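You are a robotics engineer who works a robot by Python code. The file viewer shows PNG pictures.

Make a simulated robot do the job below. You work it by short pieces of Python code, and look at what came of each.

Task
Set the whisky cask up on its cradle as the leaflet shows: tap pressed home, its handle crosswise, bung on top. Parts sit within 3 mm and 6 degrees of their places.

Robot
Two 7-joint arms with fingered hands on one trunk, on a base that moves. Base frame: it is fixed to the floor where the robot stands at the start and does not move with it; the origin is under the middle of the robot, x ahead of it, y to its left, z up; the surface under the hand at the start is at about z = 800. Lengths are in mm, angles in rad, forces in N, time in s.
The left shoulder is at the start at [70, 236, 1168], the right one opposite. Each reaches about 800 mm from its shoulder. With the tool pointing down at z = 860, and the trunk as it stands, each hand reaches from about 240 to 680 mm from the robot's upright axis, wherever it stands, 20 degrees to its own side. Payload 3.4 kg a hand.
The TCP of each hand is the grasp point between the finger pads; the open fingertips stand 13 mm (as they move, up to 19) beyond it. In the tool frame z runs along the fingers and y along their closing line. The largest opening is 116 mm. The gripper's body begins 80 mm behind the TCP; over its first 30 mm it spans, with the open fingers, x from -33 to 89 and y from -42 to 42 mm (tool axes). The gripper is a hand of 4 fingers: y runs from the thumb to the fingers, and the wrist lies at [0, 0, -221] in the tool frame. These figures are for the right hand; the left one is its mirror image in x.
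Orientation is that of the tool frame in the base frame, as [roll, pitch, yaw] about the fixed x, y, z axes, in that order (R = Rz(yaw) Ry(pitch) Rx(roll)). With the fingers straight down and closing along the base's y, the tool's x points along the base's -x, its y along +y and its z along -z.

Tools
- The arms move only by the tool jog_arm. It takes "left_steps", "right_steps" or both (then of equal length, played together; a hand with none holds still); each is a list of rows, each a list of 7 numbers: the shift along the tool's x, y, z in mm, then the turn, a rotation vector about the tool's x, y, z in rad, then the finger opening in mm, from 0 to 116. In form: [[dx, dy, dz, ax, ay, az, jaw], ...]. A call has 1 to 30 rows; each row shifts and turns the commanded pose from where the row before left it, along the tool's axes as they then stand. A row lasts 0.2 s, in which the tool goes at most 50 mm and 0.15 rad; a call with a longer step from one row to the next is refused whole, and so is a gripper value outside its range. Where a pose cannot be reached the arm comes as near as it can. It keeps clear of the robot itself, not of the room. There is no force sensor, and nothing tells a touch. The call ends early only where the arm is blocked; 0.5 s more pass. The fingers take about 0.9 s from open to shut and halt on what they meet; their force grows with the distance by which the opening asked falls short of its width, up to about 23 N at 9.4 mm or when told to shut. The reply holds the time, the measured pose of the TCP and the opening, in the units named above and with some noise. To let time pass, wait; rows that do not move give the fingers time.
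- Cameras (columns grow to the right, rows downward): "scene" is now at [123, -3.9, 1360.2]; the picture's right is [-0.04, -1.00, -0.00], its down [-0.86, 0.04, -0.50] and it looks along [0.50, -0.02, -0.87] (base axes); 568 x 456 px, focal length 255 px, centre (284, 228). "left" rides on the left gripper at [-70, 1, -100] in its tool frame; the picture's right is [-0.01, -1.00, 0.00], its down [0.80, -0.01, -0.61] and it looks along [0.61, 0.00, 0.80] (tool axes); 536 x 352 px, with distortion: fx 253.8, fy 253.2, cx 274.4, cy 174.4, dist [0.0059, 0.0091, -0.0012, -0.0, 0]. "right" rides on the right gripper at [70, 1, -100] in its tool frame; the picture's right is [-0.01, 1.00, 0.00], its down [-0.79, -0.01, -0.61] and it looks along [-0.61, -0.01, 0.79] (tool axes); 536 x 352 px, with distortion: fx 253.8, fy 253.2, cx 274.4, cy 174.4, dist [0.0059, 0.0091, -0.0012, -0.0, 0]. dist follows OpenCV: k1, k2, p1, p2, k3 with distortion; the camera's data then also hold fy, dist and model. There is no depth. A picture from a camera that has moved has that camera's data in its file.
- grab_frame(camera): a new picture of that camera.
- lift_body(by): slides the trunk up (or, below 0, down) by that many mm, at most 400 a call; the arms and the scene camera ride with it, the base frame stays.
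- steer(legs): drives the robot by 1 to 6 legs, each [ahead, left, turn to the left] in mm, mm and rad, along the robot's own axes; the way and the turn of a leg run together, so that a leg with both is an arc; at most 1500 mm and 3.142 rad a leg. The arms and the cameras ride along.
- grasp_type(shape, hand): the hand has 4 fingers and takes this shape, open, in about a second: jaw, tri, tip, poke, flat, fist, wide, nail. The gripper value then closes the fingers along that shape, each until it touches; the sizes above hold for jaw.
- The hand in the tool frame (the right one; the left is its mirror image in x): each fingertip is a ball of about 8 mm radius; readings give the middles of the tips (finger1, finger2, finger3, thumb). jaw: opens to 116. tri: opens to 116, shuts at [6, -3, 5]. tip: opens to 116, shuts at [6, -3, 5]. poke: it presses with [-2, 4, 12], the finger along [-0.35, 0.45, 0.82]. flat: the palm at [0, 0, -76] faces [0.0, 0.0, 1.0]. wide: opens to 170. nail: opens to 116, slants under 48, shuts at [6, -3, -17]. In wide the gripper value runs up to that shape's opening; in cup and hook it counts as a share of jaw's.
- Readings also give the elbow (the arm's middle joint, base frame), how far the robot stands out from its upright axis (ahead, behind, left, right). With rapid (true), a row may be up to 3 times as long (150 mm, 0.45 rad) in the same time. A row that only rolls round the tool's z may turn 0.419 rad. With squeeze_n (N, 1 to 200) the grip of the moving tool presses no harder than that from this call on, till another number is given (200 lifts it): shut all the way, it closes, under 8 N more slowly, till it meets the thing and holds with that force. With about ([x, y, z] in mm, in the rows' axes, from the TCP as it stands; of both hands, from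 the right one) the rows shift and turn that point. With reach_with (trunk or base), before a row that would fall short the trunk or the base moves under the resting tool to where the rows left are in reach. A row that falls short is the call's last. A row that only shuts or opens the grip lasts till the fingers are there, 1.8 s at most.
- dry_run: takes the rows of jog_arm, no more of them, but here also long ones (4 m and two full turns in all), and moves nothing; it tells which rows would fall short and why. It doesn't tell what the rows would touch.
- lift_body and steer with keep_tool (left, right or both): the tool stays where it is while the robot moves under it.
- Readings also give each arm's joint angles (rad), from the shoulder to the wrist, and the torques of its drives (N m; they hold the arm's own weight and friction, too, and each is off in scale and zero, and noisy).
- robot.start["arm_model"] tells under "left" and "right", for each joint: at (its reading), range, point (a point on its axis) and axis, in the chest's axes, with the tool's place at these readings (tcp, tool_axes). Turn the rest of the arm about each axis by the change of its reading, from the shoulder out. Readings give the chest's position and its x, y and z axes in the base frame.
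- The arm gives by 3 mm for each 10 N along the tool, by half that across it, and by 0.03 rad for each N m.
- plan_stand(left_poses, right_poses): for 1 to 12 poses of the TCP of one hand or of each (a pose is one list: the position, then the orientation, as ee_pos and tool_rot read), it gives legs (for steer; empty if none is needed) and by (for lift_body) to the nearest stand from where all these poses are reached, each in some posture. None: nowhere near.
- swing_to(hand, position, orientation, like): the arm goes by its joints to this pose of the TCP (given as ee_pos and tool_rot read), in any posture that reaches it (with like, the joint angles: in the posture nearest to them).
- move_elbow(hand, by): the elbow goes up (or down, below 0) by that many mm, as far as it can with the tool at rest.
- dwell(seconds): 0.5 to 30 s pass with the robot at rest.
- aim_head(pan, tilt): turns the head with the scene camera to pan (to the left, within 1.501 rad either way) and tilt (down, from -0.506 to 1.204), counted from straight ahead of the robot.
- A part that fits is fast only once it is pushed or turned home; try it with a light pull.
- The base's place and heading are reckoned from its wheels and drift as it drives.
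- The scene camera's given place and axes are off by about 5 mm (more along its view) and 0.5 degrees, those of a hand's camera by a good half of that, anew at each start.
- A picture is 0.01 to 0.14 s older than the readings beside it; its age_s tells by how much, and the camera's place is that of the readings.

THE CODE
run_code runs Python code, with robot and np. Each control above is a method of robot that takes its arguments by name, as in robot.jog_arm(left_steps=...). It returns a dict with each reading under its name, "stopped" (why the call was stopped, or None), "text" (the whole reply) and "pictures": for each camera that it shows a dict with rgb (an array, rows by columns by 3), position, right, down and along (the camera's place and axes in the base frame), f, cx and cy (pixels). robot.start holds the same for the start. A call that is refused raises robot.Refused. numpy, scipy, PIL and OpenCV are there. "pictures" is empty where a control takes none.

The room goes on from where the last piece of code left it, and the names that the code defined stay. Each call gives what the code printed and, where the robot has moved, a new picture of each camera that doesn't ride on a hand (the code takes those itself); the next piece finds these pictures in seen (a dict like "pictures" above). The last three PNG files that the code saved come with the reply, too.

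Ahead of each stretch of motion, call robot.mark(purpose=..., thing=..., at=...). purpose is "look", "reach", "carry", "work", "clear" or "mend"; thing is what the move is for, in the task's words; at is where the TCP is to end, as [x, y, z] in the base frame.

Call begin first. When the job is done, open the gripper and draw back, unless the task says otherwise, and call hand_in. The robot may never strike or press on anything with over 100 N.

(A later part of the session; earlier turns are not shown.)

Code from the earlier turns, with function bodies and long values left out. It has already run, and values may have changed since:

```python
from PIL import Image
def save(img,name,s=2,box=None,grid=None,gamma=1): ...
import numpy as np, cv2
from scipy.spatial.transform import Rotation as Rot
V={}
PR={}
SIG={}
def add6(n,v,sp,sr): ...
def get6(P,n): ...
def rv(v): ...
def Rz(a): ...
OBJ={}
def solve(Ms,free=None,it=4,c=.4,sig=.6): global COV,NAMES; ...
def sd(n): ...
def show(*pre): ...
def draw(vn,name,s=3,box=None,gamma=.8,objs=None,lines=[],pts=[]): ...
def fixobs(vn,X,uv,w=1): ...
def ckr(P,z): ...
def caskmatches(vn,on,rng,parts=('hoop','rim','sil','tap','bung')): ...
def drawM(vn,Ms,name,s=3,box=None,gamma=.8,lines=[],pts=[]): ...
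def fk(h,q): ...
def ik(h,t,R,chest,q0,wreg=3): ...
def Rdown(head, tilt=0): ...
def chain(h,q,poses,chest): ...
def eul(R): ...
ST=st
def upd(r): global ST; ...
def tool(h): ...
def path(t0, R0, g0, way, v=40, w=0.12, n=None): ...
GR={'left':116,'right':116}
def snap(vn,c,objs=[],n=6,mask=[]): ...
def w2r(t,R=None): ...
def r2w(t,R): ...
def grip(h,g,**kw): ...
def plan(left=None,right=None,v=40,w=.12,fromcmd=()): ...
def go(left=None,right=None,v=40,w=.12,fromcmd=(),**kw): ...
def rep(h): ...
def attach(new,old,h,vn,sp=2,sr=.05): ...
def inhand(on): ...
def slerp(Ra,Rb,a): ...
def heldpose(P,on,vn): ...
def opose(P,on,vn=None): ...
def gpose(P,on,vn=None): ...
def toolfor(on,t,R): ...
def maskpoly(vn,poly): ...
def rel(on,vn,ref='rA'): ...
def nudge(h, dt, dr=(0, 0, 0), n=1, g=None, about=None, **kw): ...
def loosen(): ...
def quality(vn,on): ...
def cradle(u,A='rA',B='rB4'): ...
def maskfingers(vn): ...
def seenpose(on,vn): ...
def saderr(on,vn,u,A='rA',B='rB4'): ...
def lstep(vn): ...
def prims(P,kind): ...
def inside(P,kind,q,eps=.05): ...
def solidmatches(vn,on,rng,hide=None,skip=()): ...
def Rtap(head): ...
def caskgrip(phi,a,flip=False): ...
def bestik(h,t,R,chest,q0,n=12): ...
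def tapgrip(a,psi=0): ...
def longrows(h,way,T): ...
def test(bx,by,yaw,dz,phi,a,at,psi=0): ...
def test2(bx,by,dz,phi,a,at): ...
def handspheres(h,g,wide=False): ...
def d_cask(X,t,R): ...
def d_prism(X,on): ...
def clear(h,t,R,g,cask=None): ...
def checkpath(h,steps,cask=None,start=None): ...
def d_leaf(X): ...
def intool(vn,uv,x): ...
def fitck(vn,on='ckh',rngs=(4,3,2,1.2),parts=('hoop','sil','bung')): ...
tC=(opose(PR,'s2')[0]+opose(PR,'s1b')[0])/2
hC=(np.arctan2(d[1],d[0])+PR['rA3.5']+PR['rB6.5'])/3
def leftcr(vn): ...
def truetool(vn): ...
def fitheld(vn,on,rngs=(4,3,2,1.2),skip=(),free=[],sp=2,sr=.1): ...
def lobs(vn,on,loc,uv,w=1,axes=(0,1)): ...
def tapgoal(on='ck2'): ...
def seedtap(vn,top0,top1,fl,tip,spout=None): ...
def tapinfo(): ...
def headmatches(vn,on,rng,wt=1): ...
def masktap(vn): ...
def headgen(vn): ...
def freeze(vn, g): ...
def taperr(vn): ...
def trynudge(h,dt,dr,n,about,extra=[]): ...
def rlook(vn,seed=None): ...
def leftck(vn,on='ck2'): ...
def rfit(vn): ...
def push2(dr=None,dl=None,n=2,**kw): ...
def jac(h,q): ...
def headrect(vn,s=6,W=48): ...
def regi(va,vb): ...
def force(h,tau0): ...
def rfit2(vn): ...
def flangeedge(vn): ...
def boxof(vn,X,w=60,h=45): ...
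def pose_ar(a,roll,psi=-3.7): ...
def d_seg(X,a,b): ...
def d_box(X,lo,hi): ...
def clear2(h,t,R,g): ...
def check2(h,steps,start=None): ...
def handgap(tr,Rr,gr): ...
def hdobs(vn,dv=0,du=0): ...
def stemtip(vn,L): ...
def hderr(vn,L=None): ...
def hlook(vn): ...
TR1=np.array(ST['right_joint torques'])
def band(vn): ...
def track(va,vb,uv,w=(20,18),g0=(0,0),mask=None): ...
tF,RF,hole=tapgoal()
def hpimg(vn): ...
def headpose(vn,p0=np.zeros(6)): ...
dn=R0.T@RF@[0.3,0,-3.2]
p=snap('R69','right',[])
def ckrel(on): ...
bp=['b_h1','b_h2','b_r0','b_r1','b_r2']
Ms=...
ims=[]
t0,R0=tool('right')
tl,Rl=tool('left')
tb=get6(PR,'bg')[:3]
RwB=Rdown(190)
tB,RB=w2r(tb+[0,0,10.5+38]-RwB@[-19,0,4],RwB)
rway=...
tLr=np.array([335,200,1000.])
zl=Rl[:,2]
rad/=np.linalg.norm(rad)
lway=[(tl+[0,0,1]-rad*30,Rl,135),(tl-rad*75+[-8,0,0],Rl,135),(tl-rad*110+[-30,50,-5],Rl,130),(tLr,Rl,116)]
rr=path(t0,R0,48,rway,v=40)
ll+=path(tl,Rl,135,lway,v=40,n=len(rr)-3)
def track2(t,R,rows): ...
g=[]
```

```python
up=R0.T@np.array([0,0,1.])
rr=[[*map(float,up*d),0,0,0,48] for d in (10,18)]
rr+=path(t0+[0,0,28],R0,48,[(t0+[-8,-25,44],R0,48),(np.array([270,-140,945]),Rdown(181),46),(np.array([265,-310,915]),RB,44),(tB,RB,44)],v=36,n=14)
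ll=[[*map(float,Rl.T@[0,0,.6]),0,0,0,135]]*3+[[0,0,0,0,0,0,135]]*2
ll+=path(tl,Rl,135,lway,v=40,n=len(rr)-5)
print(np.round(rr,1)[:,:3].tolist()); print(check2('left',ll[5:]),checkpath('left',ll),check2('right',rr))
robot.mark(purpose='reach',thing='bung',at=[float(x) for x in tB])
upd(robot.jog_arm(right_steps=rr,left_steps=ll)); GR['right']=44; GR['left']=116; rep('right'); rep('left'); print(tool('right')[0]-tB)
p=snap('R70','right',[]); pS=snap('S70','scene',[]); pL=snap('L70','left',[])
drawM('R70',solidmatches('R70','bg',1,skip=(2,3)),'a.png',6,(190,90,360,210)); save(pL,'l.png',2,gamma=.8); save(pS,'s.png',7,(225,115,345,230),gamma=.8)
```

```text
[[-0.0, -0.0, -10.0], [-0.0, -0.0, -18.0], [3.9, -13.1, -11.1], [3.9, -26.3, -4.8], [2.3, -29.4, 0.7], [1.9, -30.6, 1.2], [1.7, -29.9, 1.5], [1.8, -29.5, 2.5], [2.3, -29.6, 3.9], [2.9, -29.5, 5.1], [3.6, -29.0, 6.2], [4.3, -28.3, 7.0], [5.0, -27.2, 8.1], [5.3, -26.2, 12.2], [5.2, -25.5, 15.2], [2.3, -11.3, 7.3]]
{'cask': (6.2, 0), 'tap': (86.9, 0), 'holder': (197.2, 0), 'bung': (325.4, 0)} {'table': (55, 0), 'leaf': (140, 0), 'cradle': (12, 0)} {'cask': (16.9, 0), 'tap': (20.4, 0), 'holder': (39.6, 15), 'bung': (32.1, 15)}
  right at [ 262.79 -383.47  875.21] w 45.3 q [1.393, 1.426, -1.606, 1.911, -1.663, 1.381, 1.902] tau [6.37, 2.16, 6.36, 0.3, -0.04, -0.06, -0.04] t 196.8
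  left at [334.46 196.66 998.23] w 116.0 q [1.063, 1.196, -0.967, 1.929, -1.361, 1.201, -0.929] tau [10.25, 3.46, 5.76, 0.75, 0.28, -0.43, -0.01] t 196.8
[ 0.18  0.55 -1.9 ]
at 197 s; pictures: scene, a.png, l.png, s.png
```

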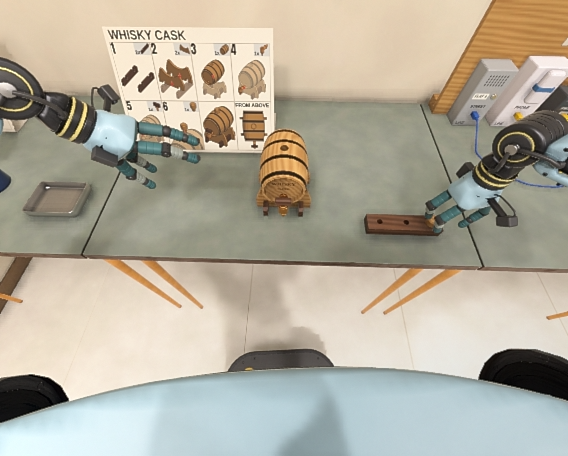

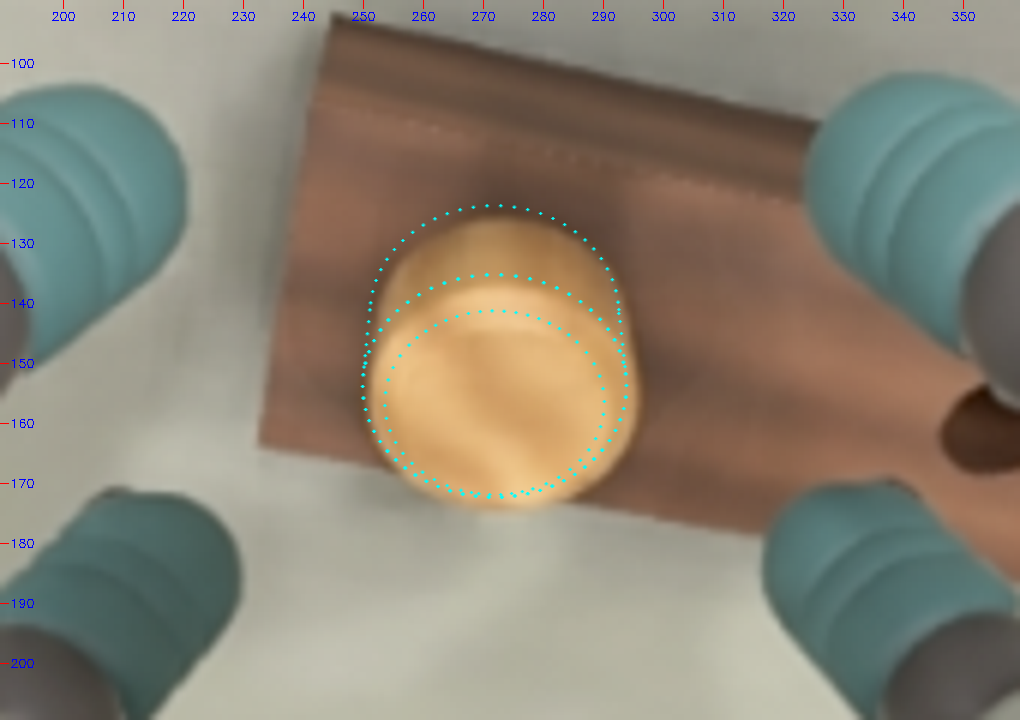

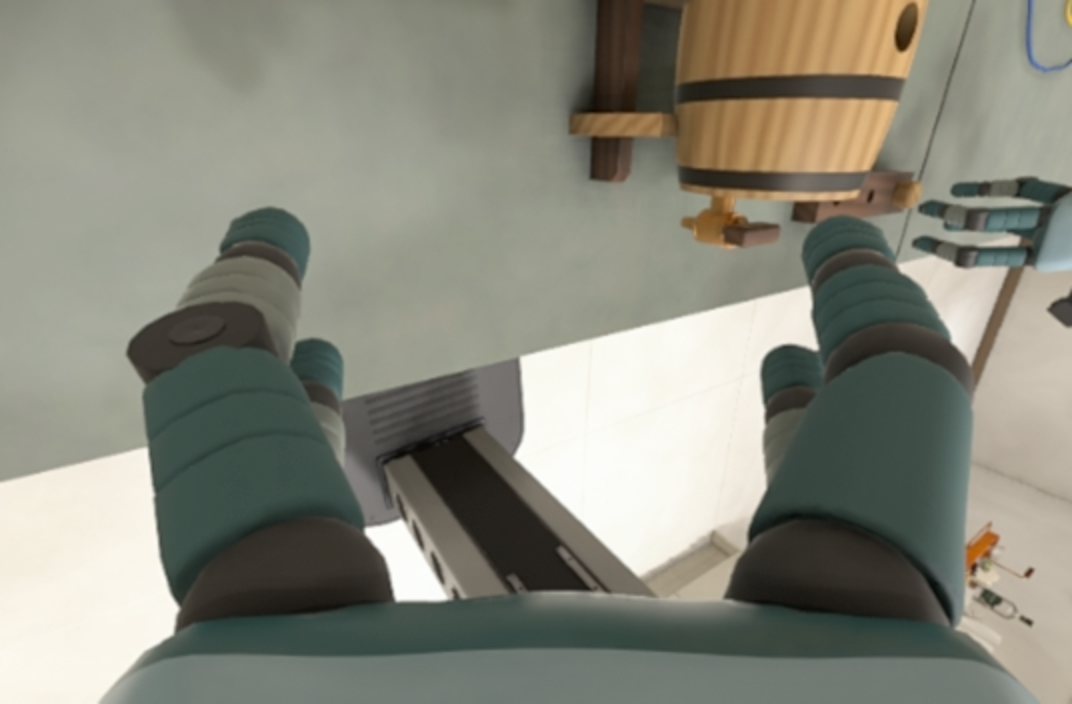

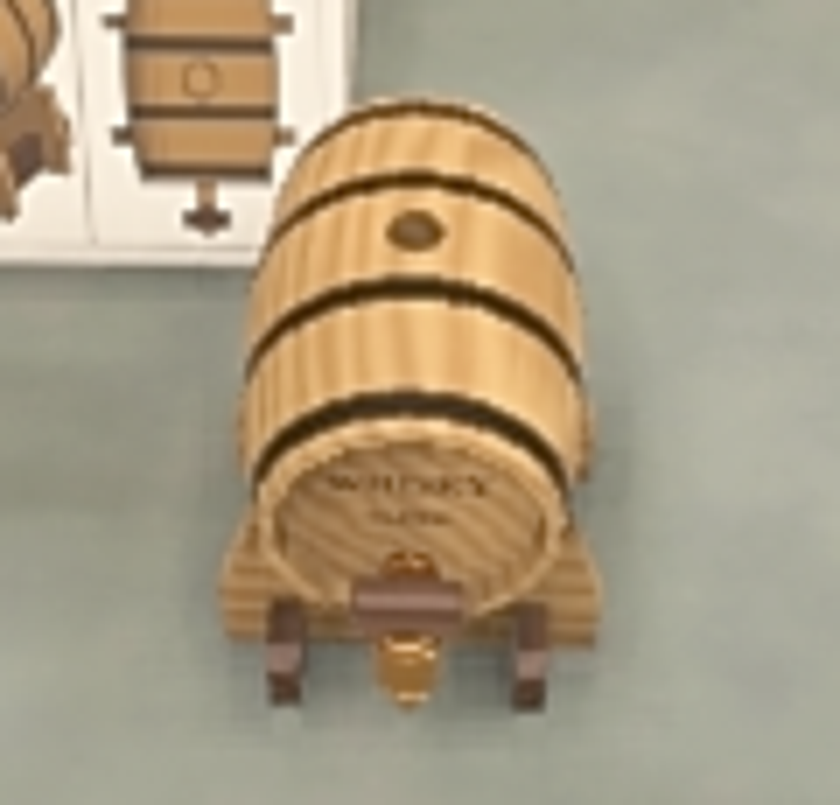

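```python
loosen()
for rr_ in (3.5,2.5,1.5):
    Ms=sum([solidmatches(vn,'bg',rr_,skip=(2,3)) for vn in ('R37','R40','R70')],[]); solve(Ms,['bg','v_R70']+bp,c=max(.4,rr_/3))
show('bg'); show('v_R70'); print({k:round(float(PR[k]),2) for k in bp})
drawM('R70',[M for M in Ms if M['vn']=='R70'],'b.png',6,(220,100,330,190))
tt,Rt=truetool('R70'); tb=get6(PR,'bg')[:3]
tw=tb+[0,0,10.3]-RwB@[-19.2,0,4.3]; d=tw-tt; print(d)
tn,_=tool('right'); d=w2r(tw)-w2r(tt)
robot.mark(purpose='reach',thing='bung',at=[float(x) for x in tn+d])
r=go(right=[(tn+d,RB,42)],v=16)
p=snap('R71','right',[]); X=np.array(ST['right_fingertips']); t,R=r2w(*tool('right'))
for rr_ in (3.5,2.5,1.5):
    Ms=solidmatches('R71','bg',rr_,skip=(2,3)); solve(Ms,['v_R71'],c=max(.4,rr_/3))
tt,Rt=truetool('R71'); print('bung in tool',Rt.T@(tb-tt))
drawM('R71',Ms,'a.png',6,(190,120,360,230),pts=list(X@Rt.T+tt))
```

```text
bg [ 278.05 -381.43  825.02] [ 0.02 -0.23  0.  ] +- [0.24 0.21 0.23] [0.21 0.21 0.  ]
v_R70 [-0.25 -0.58 -0.73] [-0.05  0.06 -0.03] +- [0.41 0.33 0.43] [0.1  0.1  0.11]
{'b_h1': 15.07, 'b_h2': 17.93, 'b_r0': 13.91, 'b_r1': 13.91, 'b_r2': 11.2}
[  0.35   0.43 -34.91]
right 3 rows, err [ 0.07  0.52 -0.96] [ 0.1  -0.18  0.32]
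  right at [ 263.22 -382.5   839.34] w 41.8 q [1.325, 1.393, -1.639, 1.876, -1.71, 1.283, 1.904] tau [6.38, 2.64, 6.29, 0.42, -0.06, -0.14, -0.08] t 197.9
bung in tool [-18.39  -0.65  14.32]
at 198 s; pictures: scene, b.png, a.png
```

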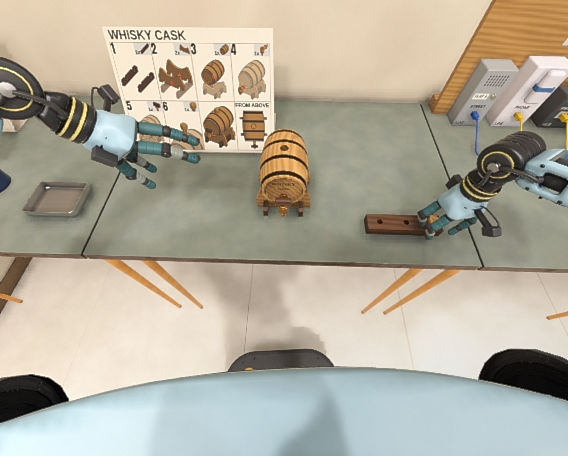

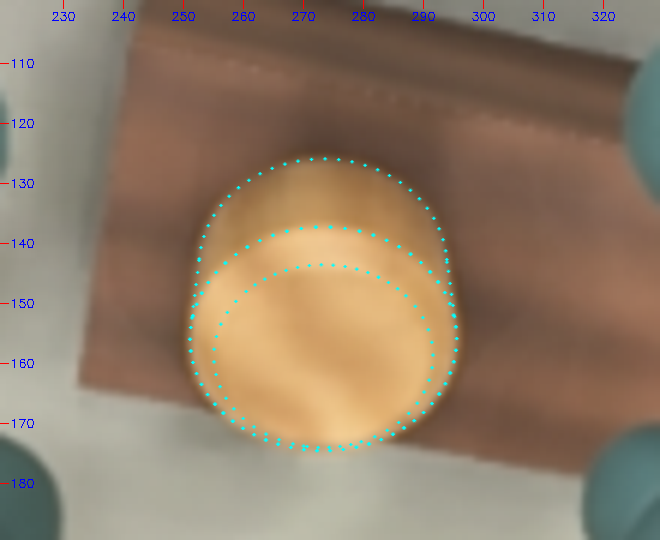

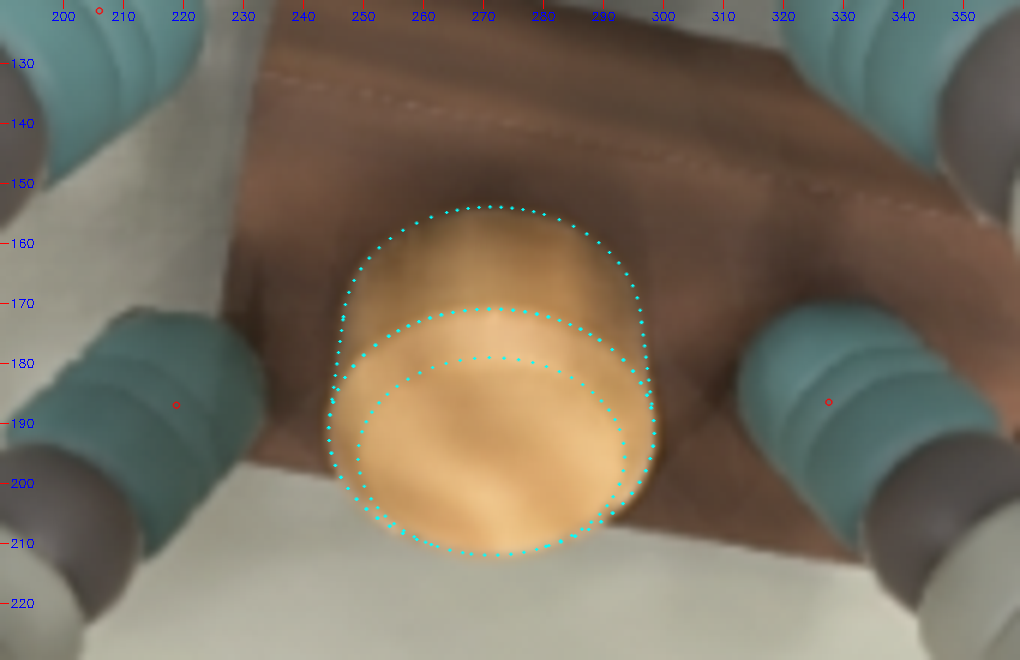

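```python
grip('right',0)
p=snap('R72','right',[]); 
OBJ['bgh']=dict(kind='bung',hand='right',R0=Rt.T@gpose(PR,'bg')[1]); add6('bgh',[*(Rt.T@(tb-tt)),0,0,0],1,.02)
Ms=fitheld('R72','bgh',(3,2,1.5),skip=(2,3),sp=1,sr=.02); drawM('R72',Ms,'a.png',6,(190,100,360,230))
tc,Rc=gpose(PR,'ck2'); holeB=tc+Rc[:,0]*PR['c_R']; print(holeB)
t0,R0=tool('right'); up=R0.T@np.array([0,0,1.])
for hd_ in (190,200):
    Rw=Rdown(hd_); tA,RA=w2r(holeB+[0,0,36]-Rw@inhand('bgh')[0],Rw); tS,_=w2r(holeB+[0,0,-3]-Rw@inhand('bgh')[0],Rw)
    rows=[[*map(float,up*d),0,0,0,0] for d in (7,12,16)]
    rows+=path(t0+[0,0,35],R0,0,[(np.array([275,-345,915]),R0,0),(np.array([330,-200,1000]),RA,0),(np.array([378,-70,1020]),RA,0),(tA,RA,0)],v=38)
    print(hd_,len(rows),robot.dry_run(right_steps=rows+path(tA,RA,0,[(tS,RA,0)]))['text'][:200]); print(check2('right',rows),clear2('right',tS+[0,0,3],RA,0))
    TL=tool('left'); print(handgap(tA,RA,30))
    chain('right',np.array(ST['right_joint angles']),[('hover',tA,RA),('seat',tS,RA)],np.array(ST['chest position']))
```

```text
right at [ 262.96 -382.65  839.26] w 5.7 q [1.325, 1.395, -1.639, 1.878, -1.71, 1.283, 1.904] tau [6.86, 2.1, 6.32, 0.28, -0.02, -0.04, -0.08] t 203.0
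[[18.8, 6.7, 3.5], [-18.4, 17.9, 3.9], [-18.6, -18.7, 4.0], [19.4, -3.4, 3.5]]
bgh [-18.81  -0.23  13.67] [-0.09  0.65  0.  ] +- [0.29 0.11 0.3 ] [0.44 0.38 1.15]
resid 0.29 172
[403.03 -24.38 960.09]
190 16 every row is in reach
right fingertips at the last pose, as now bent (base frame): [[371.0, -24.0, 967.0], [407.0, -6.0, 967.0], [413.0, -43.0, 968.0], [373.0, -33.0, 967.0]]
{'cask': (36.9, 15), 'tap': (120.3, 15), 'holder': (5.3, 0), 'bung': (-9.4, 0)} {'cask': np.float64(1.0436748814510608), 'tap': np.float64(89.18779412919133), 'holder': np.float64(227.32789138321883), 'bung': np.float64(341.92707561916416)}
104.24529314003705
   right hover [ 1.64  0.18 -1.49  1.11 -1.54  1.69  2.34] err 0.0 elbow [ 189. -253. 1195.] ext 521
   right seat [ 1.58  0.19 -1.52  1.13 -1.58  1.62  2.35] err 0.0 elbow [ 189. -256. 1177.] ext 518
200 15 every row is in reach
right fingertips at the last pose, as now bent (base frame): [[372.0, -31.0, 967.0], [403.0, -7.0, 967.0], [416.0, -42.0, 967.0], [375.0, -40.0, 967.0]]
{'cask': (36.8, 14), 'tap': (120.2, 14), 'holder': (5.3, 0), 'bung': (-9.4, 0)} {'cask': np.float64(0.9974067708537504), 'tap': np.float64(89.86876180269688), 'holder': np.float64(226.0951206493222), 'bung': np.float64(341.06278846654556)}
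106.39341777454463
   right hover [ 1.64  0.19 -1.49  1.11 -1.54  1.69  2.16] err 0.1 elbow [ 188. -256. 1195.] ext 520
   right seat [ 1.58  0.2  -1.52  1.14 -1.58  1.62  2.17] err 0.0 elbow [ 189. -259. 1177.] ext 517
at 203 s; pictures: scene, a.png
```

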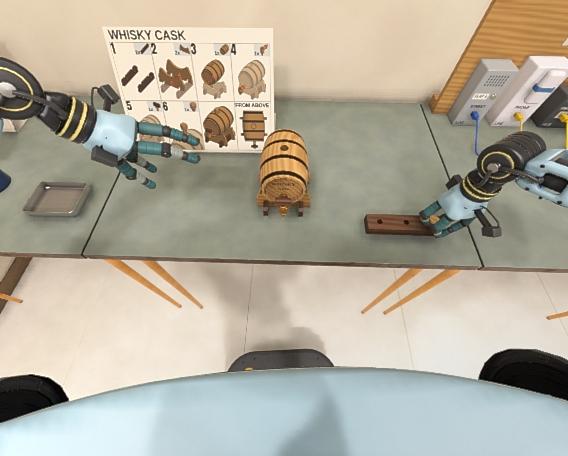

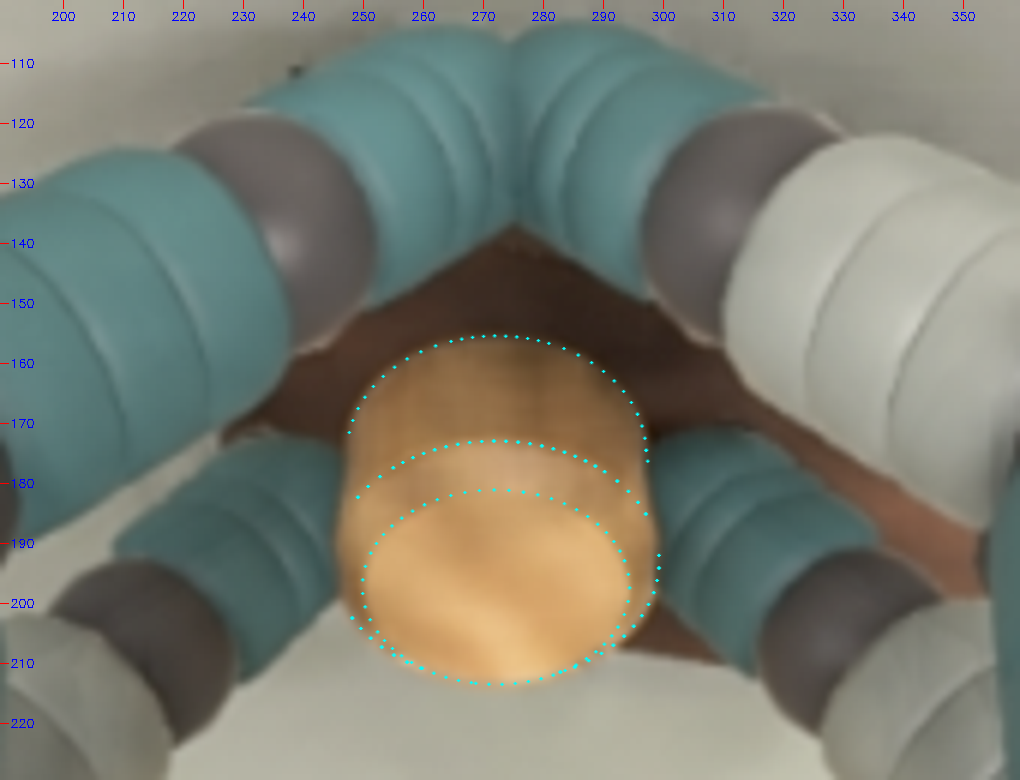

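```python
Rw=Rdown(190); tA,RA=w2r(holeB+[0,0,33]-Rw@inhand('bgh')[0],Rw)
rows=[[*map(float,up*d),0,0,0,0] for d in (7,12,16)]
rows+=path(t0+[0,0,35],R0,0,[(np.array([275,-345,915]),R0,0),(np.array([330,-200,1000]),RA,0),(np.array([378,-70,1018]),RA,0),(tA,RA,0)],v=38)
robot.mark(purpose='carry',thing='bung',at=[float(x) for x in tA])
upd(robot.jog_arm(right_steps=rows)); rep('right'); print(tool('right')[0]-tA, ST['right_fingertips'])
p=snap('R73','right',[]); pL=snap('L73','left',[]); pS=snap('S73','scene',[])
save(p,'r.png',2,gamma=.8); save(p,'r2.png',9,(225,115,325,220),grid=10,gamma=.7); save(pL,'l.png',7,(400,0,536,90),grid=10,gamma=.8)
```

```text
right at [ 392.32  -26.85 1007.2 ] w 5.7 q [1.681, 0.19, -1.536, 1.136, -1.501, 1.667, 2.361] tau [12.4, 0.21, 5.99, -0.38, -0.05, -0.12, -0.04] t 206.8
[2.25 0.32 0.39] [[18.8, 6.7, 3.5], [-18.4, 17.9, 3.9], [-18.6, -18.7, 4.0], [19.4, -3.4, 3.5]]
at 207 s; pictures: scene, r.png, r2.png, l.png
```

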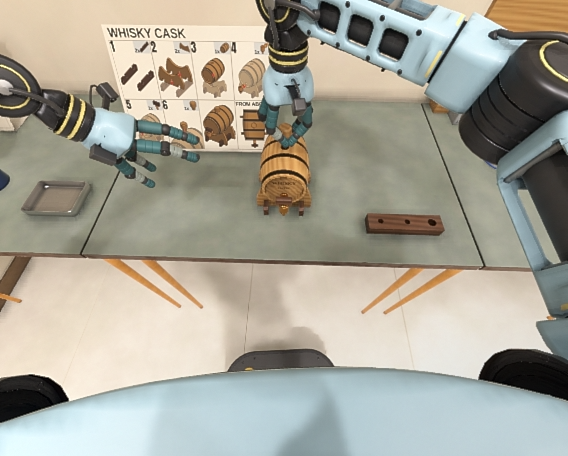

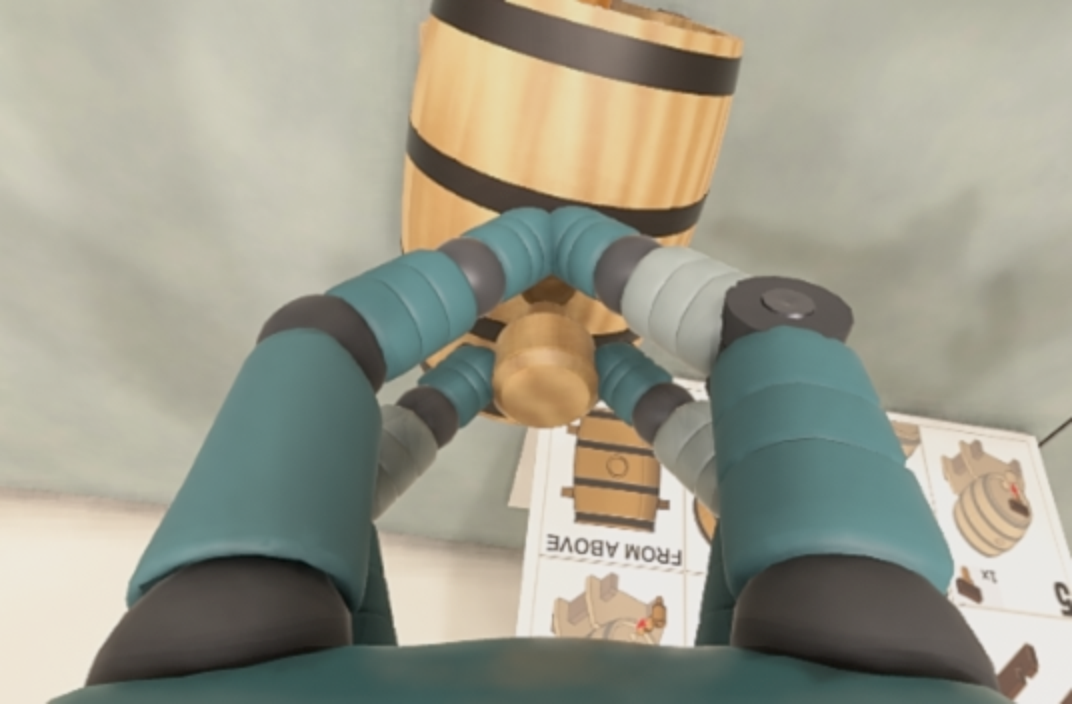

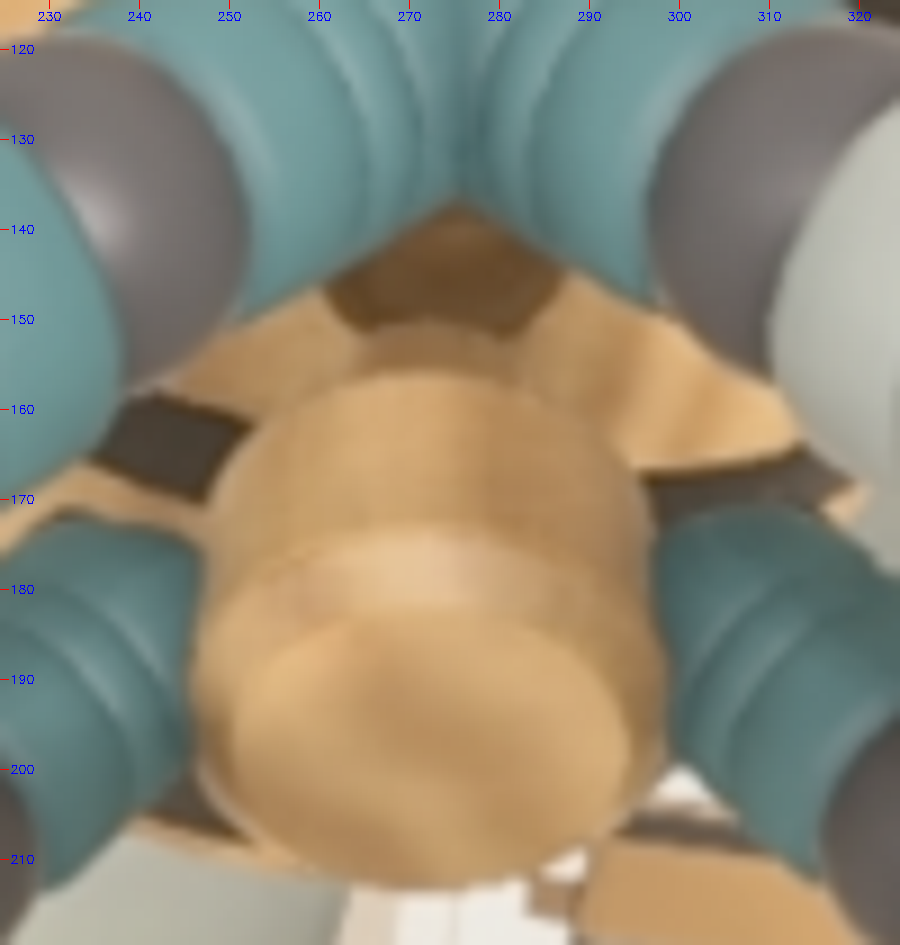

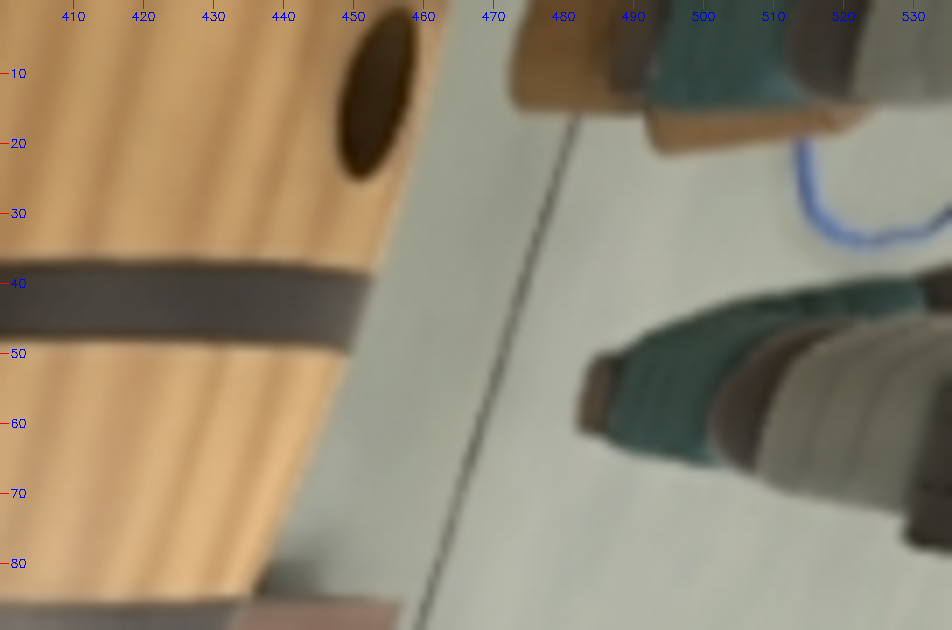

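```python
loosen()
def blook(rn,ln,first=False):
    V[rn]['mask'][:]=False; maskfingers(rn); maskpoly(rn,[(244,150),(300,150),(300,216),(244,216)]); V[rn]['mask'][175:]=True
    for rr_ in (4,2.5,1.5):
        Ms=caskmatches(rn,'ck2',rr_,('hoop','sil','bung')); solve(Ms,['v_'+rn],c=.5)
    show('v_'+rn)
    V[ln]['mask'][:]=False; V[ln]['mask'][100:]=True; V[ln]['mask'][:,470:]=True
    for rr_ in (4,2.5,1.5):
        Ml=caskmatches(ln,'ck2',rr_,('hoop','sil','bung')); solve(Ml,['v_'+ln],c=.5)
    show('v_'+ln)
    return Ms,Ml
Ms,Ml=blook('R73','L73')
drawM('R73',Ms,'a.png',4,(180,0,400,220))
V['R73']['mask'][:]=False; maskfingers('R73')
Mb=fitheld('R73','bgh',(2,1.5),skip=(2,3),sp=.4,sr=.01)
def bungworld(rn):
    t,R=seenpose('bgh',rn); OBJ['bgw']=dict(kind='bung',R0=R); add6('bgw',[*t,0,0,0],1,.01)
    tc,Rc=gpose(PR,'ck2'); h=tc+Rc[:,0]*PR['c_R']; RF=tapgoal()[1]
    e=RF.T@(t+R@[0,0,-PR['b_s1']]-h); print('tip',e,'cap',RF.T@(t-h),'axis',np.degrees(RF.T@R[:,2])[:2]); return e
PR['b_s1']=18;PR['b_s0']=14.5; PR['b_rs']=9; PR['b_rt']=7
bungworld('R73'); V['L73']['mask'][:]=False; V['R73']['mask'][:]=False
drawM('L73',Ml+solidmatches('L73','bgw',1),'l.png',8,(420,0,536,70))
drawM('R73',Ms+solidmatches('R73','bgh',1),'b.png',12,(240,125,305,185))
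```

```text
v_R73 [ 1.11 -0.   -2.13] [ 0.01 -0.18 -0.05] +- [0.23 0.28 0.17] [0.08 0.09 0.05]
v_L73 [ 0.82  0.09 -1.12] [ 0.14 -0.19  0.04] +- [0.4  0.38 0.38] [0.07 0.07 0.07]
bgh [-19.01  -0.25  13.74] [-0.39  1.36 -0.  ] +- [0.23 0.16 0.25] [0.5  0.35 0.57]
resid 0.27 98
tip [ 3.6   0.36 13.43] cap [ 4.07  0.44 31.42] axis [1.52 0.27]
at 207 s; pictures: a.png, l.png, b.png
```

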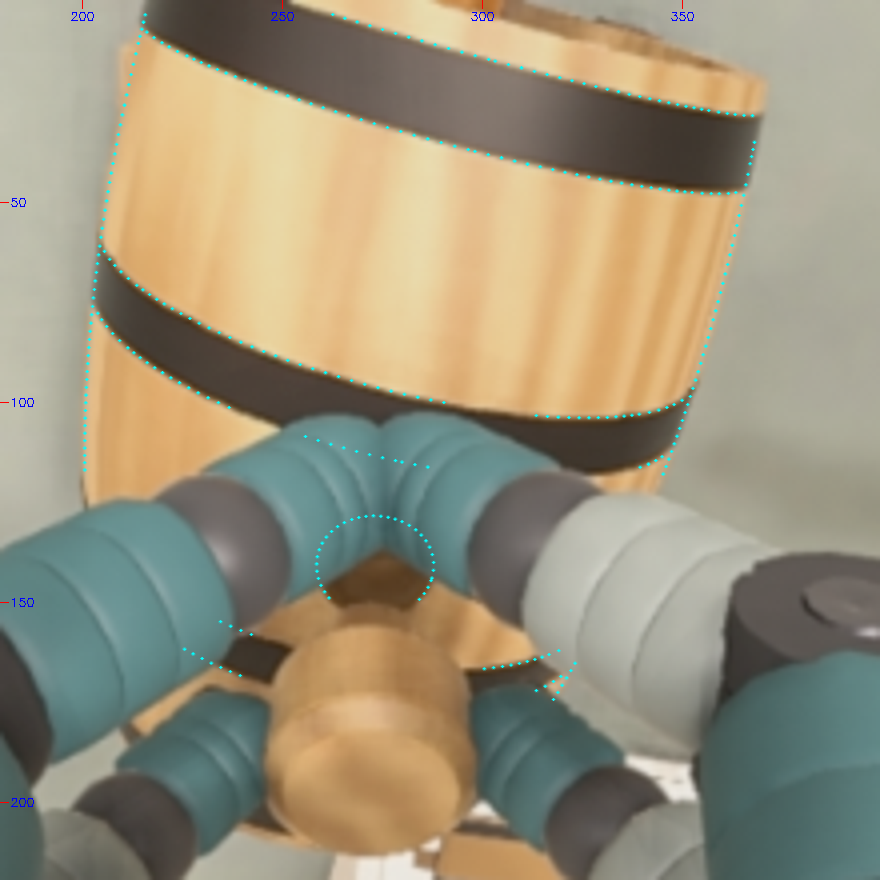

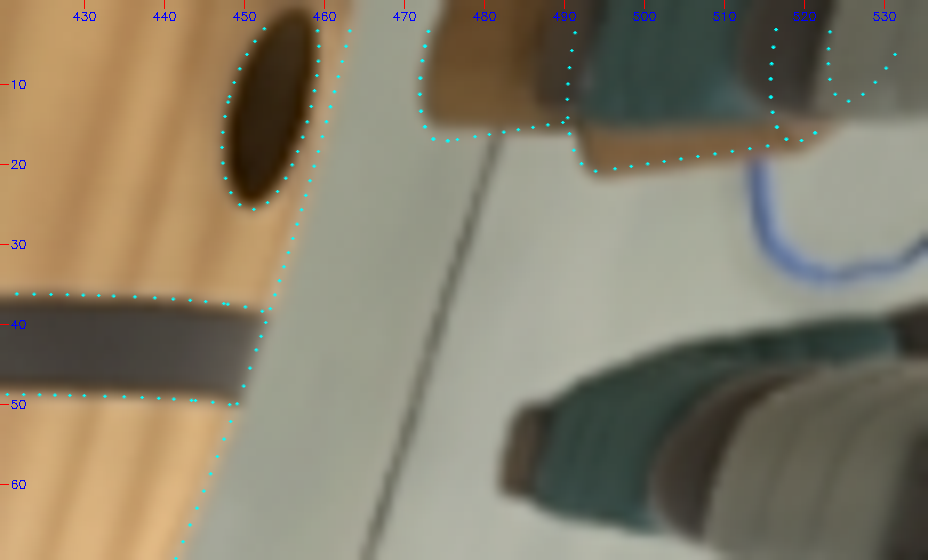

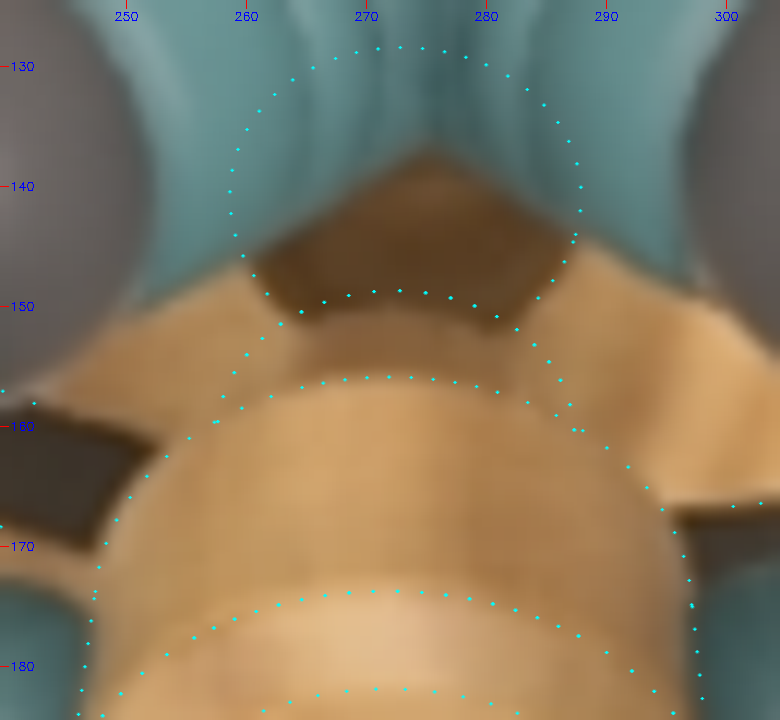

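```python
PR['b_s1']=15.5;PR['b_s0']=1; PR['b_rs']=9; PR['b_rt']=7.5
RF=tapgoal()[1]; d=RF@[-3.0,-0.4,-12.5]
robot.mark(purpose='carry',thing='bung',at=[float(x) for x in tool('right')[0]+d])
push2(d,None,n=2)
def bstep(n):
    rn,ln='R%d'%n,'L%d'%n; snap(rn,'right',[]); snap(ln,'left',[]); loosen()
    for i in range(6): PR[f'v_{ln}.{i}']=PR[f'v_L73.{i}']
    Ms,Ml=blook(rn,ln); V[rn]['mask'][:]=False; maskfingers(rn)
    fitheld(rn,'bgh',(2,1.5),skip=(2,3),sp=.4,sr=.008); e=bungworld(rn); V[ln]['mask'][:]=False; V[rn]['mask'][:]=False
    drawM(ln,Ml+solidmatches(ln,'bgw',1),'l.png',8,(420,0,536,75)); drawM(rn,Ms+solidmatches(rn,'bgh',1),'b.png',12,(240,125,305,185)); return e
e=bstep(74)
```

```text
right moved [ -2.42  -0.37 -13.01] [-0.01 -0.16  0.04]
  right at [389.9  -27.22 994.2 ] w 5.7 q [1.662, 0.208, -1.545, 1.175, -1.511, 1.644, 2.377] tau [13.04, 0.79, 6.21, -0.54, 0.01, -0.01, -0.06] t 208.5
left moved [ 0.08  0.44 -0.15] [-0.04  0.01  0.01]
  left at [333.39 199.22 997.74] w 116.0 q [1.087, 1.201, -0.984, 1.932, -1.353, 1.203, -0.923] tau [10.11, 3.09, 5.87, 0.69, 0.22, -0.52, 0.0] t 208.5
v_R74 [ 0.53  0.11 -1.38] [ 0.03 -0.12 -0.04] +- [0.22 0.26 0.16] [0.08 0.09 0.05]
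v_L74 [ 0.83  0.12 -1.03] [ 0.14 -0.18  0.04] +- [0.4  0.38 0.38] [0.07 0.07 0.07]
bgh [-18.96  -0.25  13.76] [-0.53  1.37  0.  ] +- [0.23 0.14 0.26] [0.42 0.31 0.46]
resid 0.31 94
tip [ 0.49 -0.02  3.63] cap [ 0.88  0.01 19.13] axis [1.46 0.12]
at 208 s; pictures: scene, l.png, b.png
```

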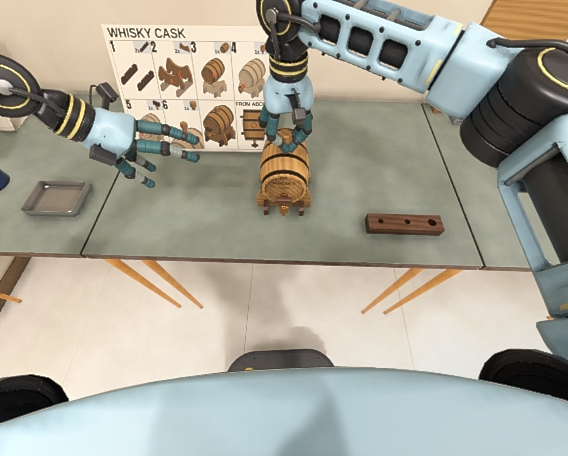

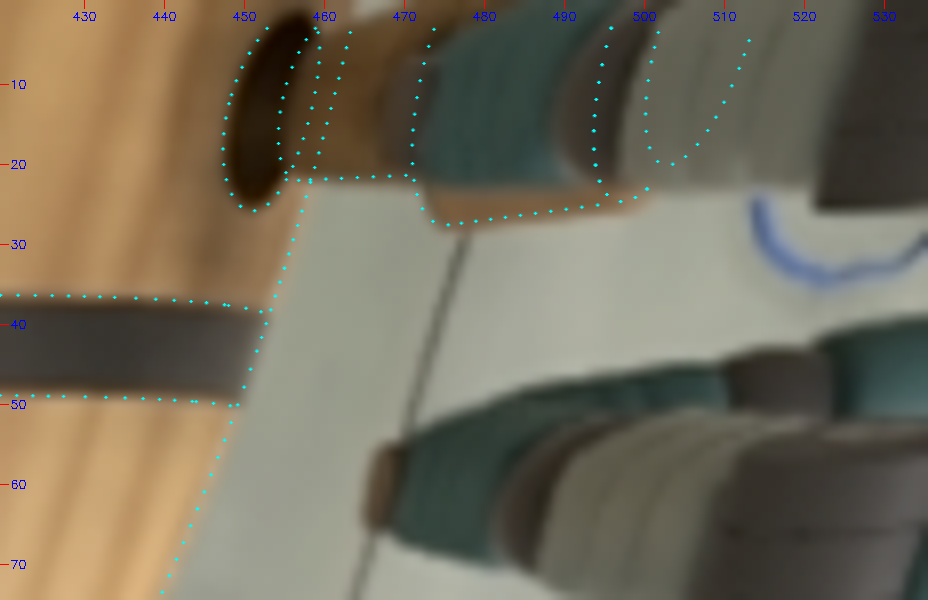

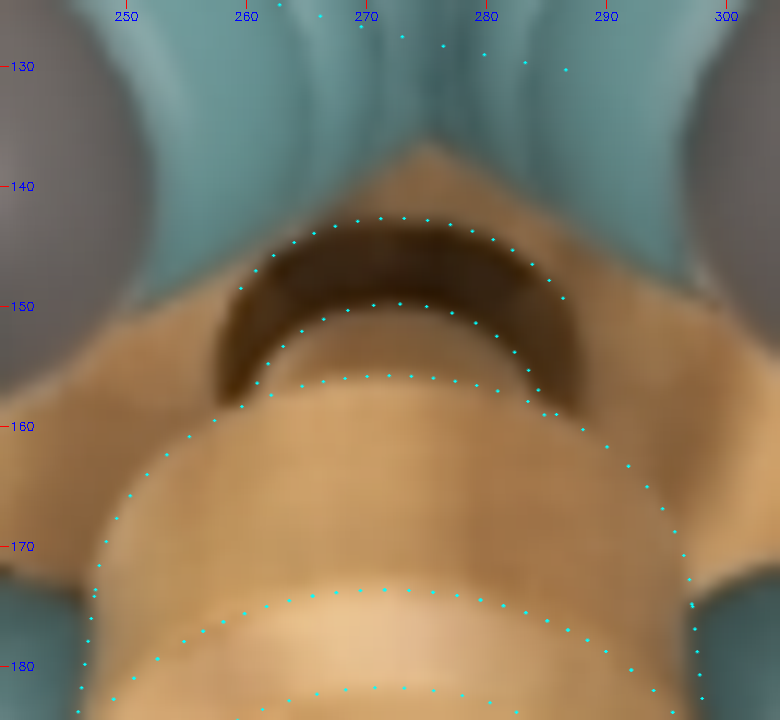

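```python
TR2=np.array(ST['right_joint torques'])
d=RF@[-0.4,0,-16.5]
robot.mark(purpose='carry',thing='bung',at=[float(x) for x in tool('right')[0]+d])
push2(d,None,n=4); print(force('right',TR2))
e=bstep(75)
```

```text
right moved [ -1.27  -1.18 -14.79] [ 0.01 -0.01 -0.08]
  right at [388.63 -28.4  979.41] w 5.7 q [1.635, 0.216, -1.559, 1.19, -1.527, 1.616, 2.384] tau [11.98, 0.99, 5.66, -0.44, 0.0, 0.06, -0.04] t 209.8
left moved [ 0.97  0.69 -0.13] [0.02 0.11 0.05]
  left at [334.36 199.91 997.62] w 116.0 q [1.087, 1.201, -0.984, 1.932, -1.353, 1.203, -0.923] tau [9.92, 2.75, 5.91, 0.82, 0.23, -0.56, 0.02] t 209.8
[-0.24 -0.41 -2.04  0.03 -0.02 -0.02]
v_R75 [ 0.99  0.77 -2.51] [ 0.05 -0.13  0.04] +- [0.19 0.3  0.16] [0.1  0.09 0.05]
v_L75 [ 0.25 -0.15 -0.76] [ 0.1  -0.16 -0.03] +- [0.4  0.39 0.41] [0.08 0.07 0.07]
bgh [-18.99  -0.19  13.78] [-0.49  0.8   0.  ] +- [0.24 0.14 0.27] [0.41 0.31 0.46]
resid 0.3 94
tip [ -0.2   -0.37 -12.29] cap [ 0.04 -0.37  3.21] axis [ 0.88 -0.01]
at 210 s; pictures: scene, l.png, b.png
```

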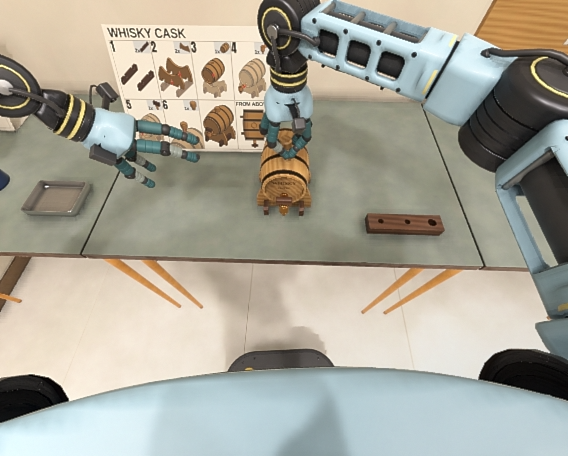

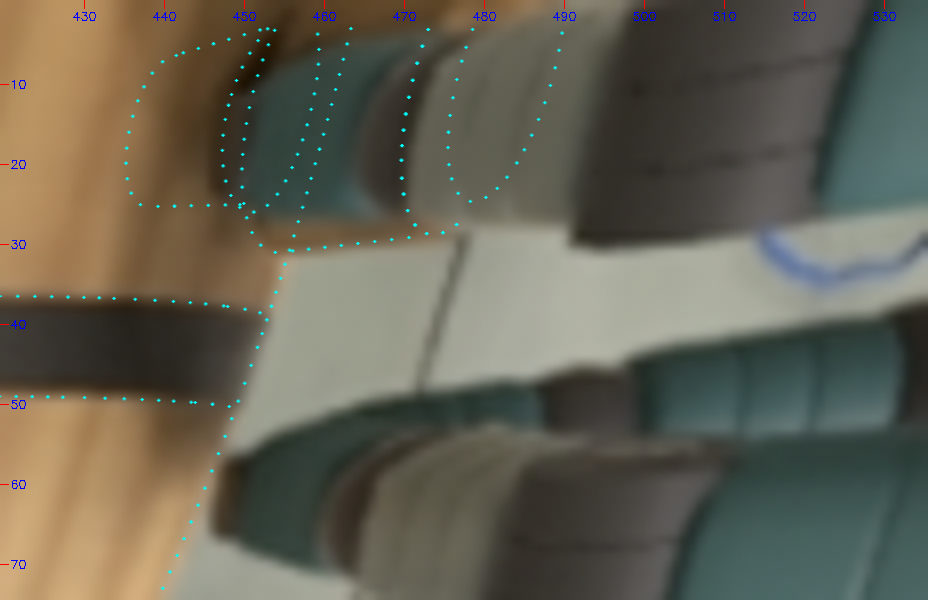

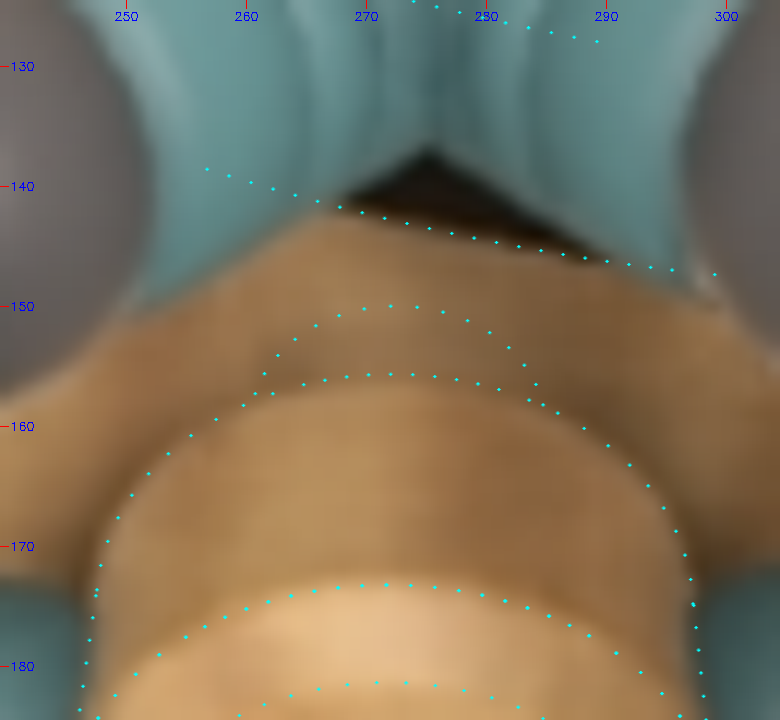

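```python
d=RF@[0,0.2,-6.0]
robot.mark(purpose='work',thing='bung',at=[float(x) for x in tool('right')[0]+[0,0,-3.2]])
push2(d,None,n=2); print(force('right',TR2), ST['right_fingertips'])
e=bstep(76)
```

```text
right moved [-0.53  0.32 -5.64] [ 0.05 -0.04  0.03]
  right at [388.1  -28.08 973.77] w 5.6 q [1.628, 0.215, -1.564, 1.19, -1.532, 1.607, 2.384] tau [11.55, 0.47, 5.49, -0.2, -0.05, -0.09, -0.05] t 210.5
left moved [ 0.   -0.28  0.09] [ 0.01 -0.01 -0.01]
  left at [334.36 199.63 997.7 ] w 116.0 q [1.087, 1.201, -0.984, 1.932, -1.353, 1.203, -0.923] tau [10.11, 3.16, 5.73, 0.9, 0.25, -0.56, 0.01] t 210.5
[-0.02  0.58 -3.16 -0.08 -0.09  0.  ] [[18.8, 6.7, 3.5], [-18.4, 17.9, 3.9], [-18.6, -18.7, 4.0], [19.4, -3.4, 3.5]]
v_R76 [ 1.69  0.65 -2.07] [ 0.05 -0.16  0.03] +- [0.18 0.3  0.15] [0.1  0.09 0.04]
v_L76 [ 0.2  -0.03 -0.59] [ 0.1  -0.17 -0.02] +- [0.4  0.39 0.42] [0.08 0.07 0.07]
bgh [-19.01  -0.2   13.31] [-0.46  0.2   0.  ] +- [0.24 0.16 0.26] [0.41 0.31 0.46]
resid 0.29 95
tip [  0.19  -0.14 -16.95] cap [ 0.25 -0.18 -1.46] axis [ 0.22 -0.16]
at 211 s; pictures: scene, l.png, b.png
```

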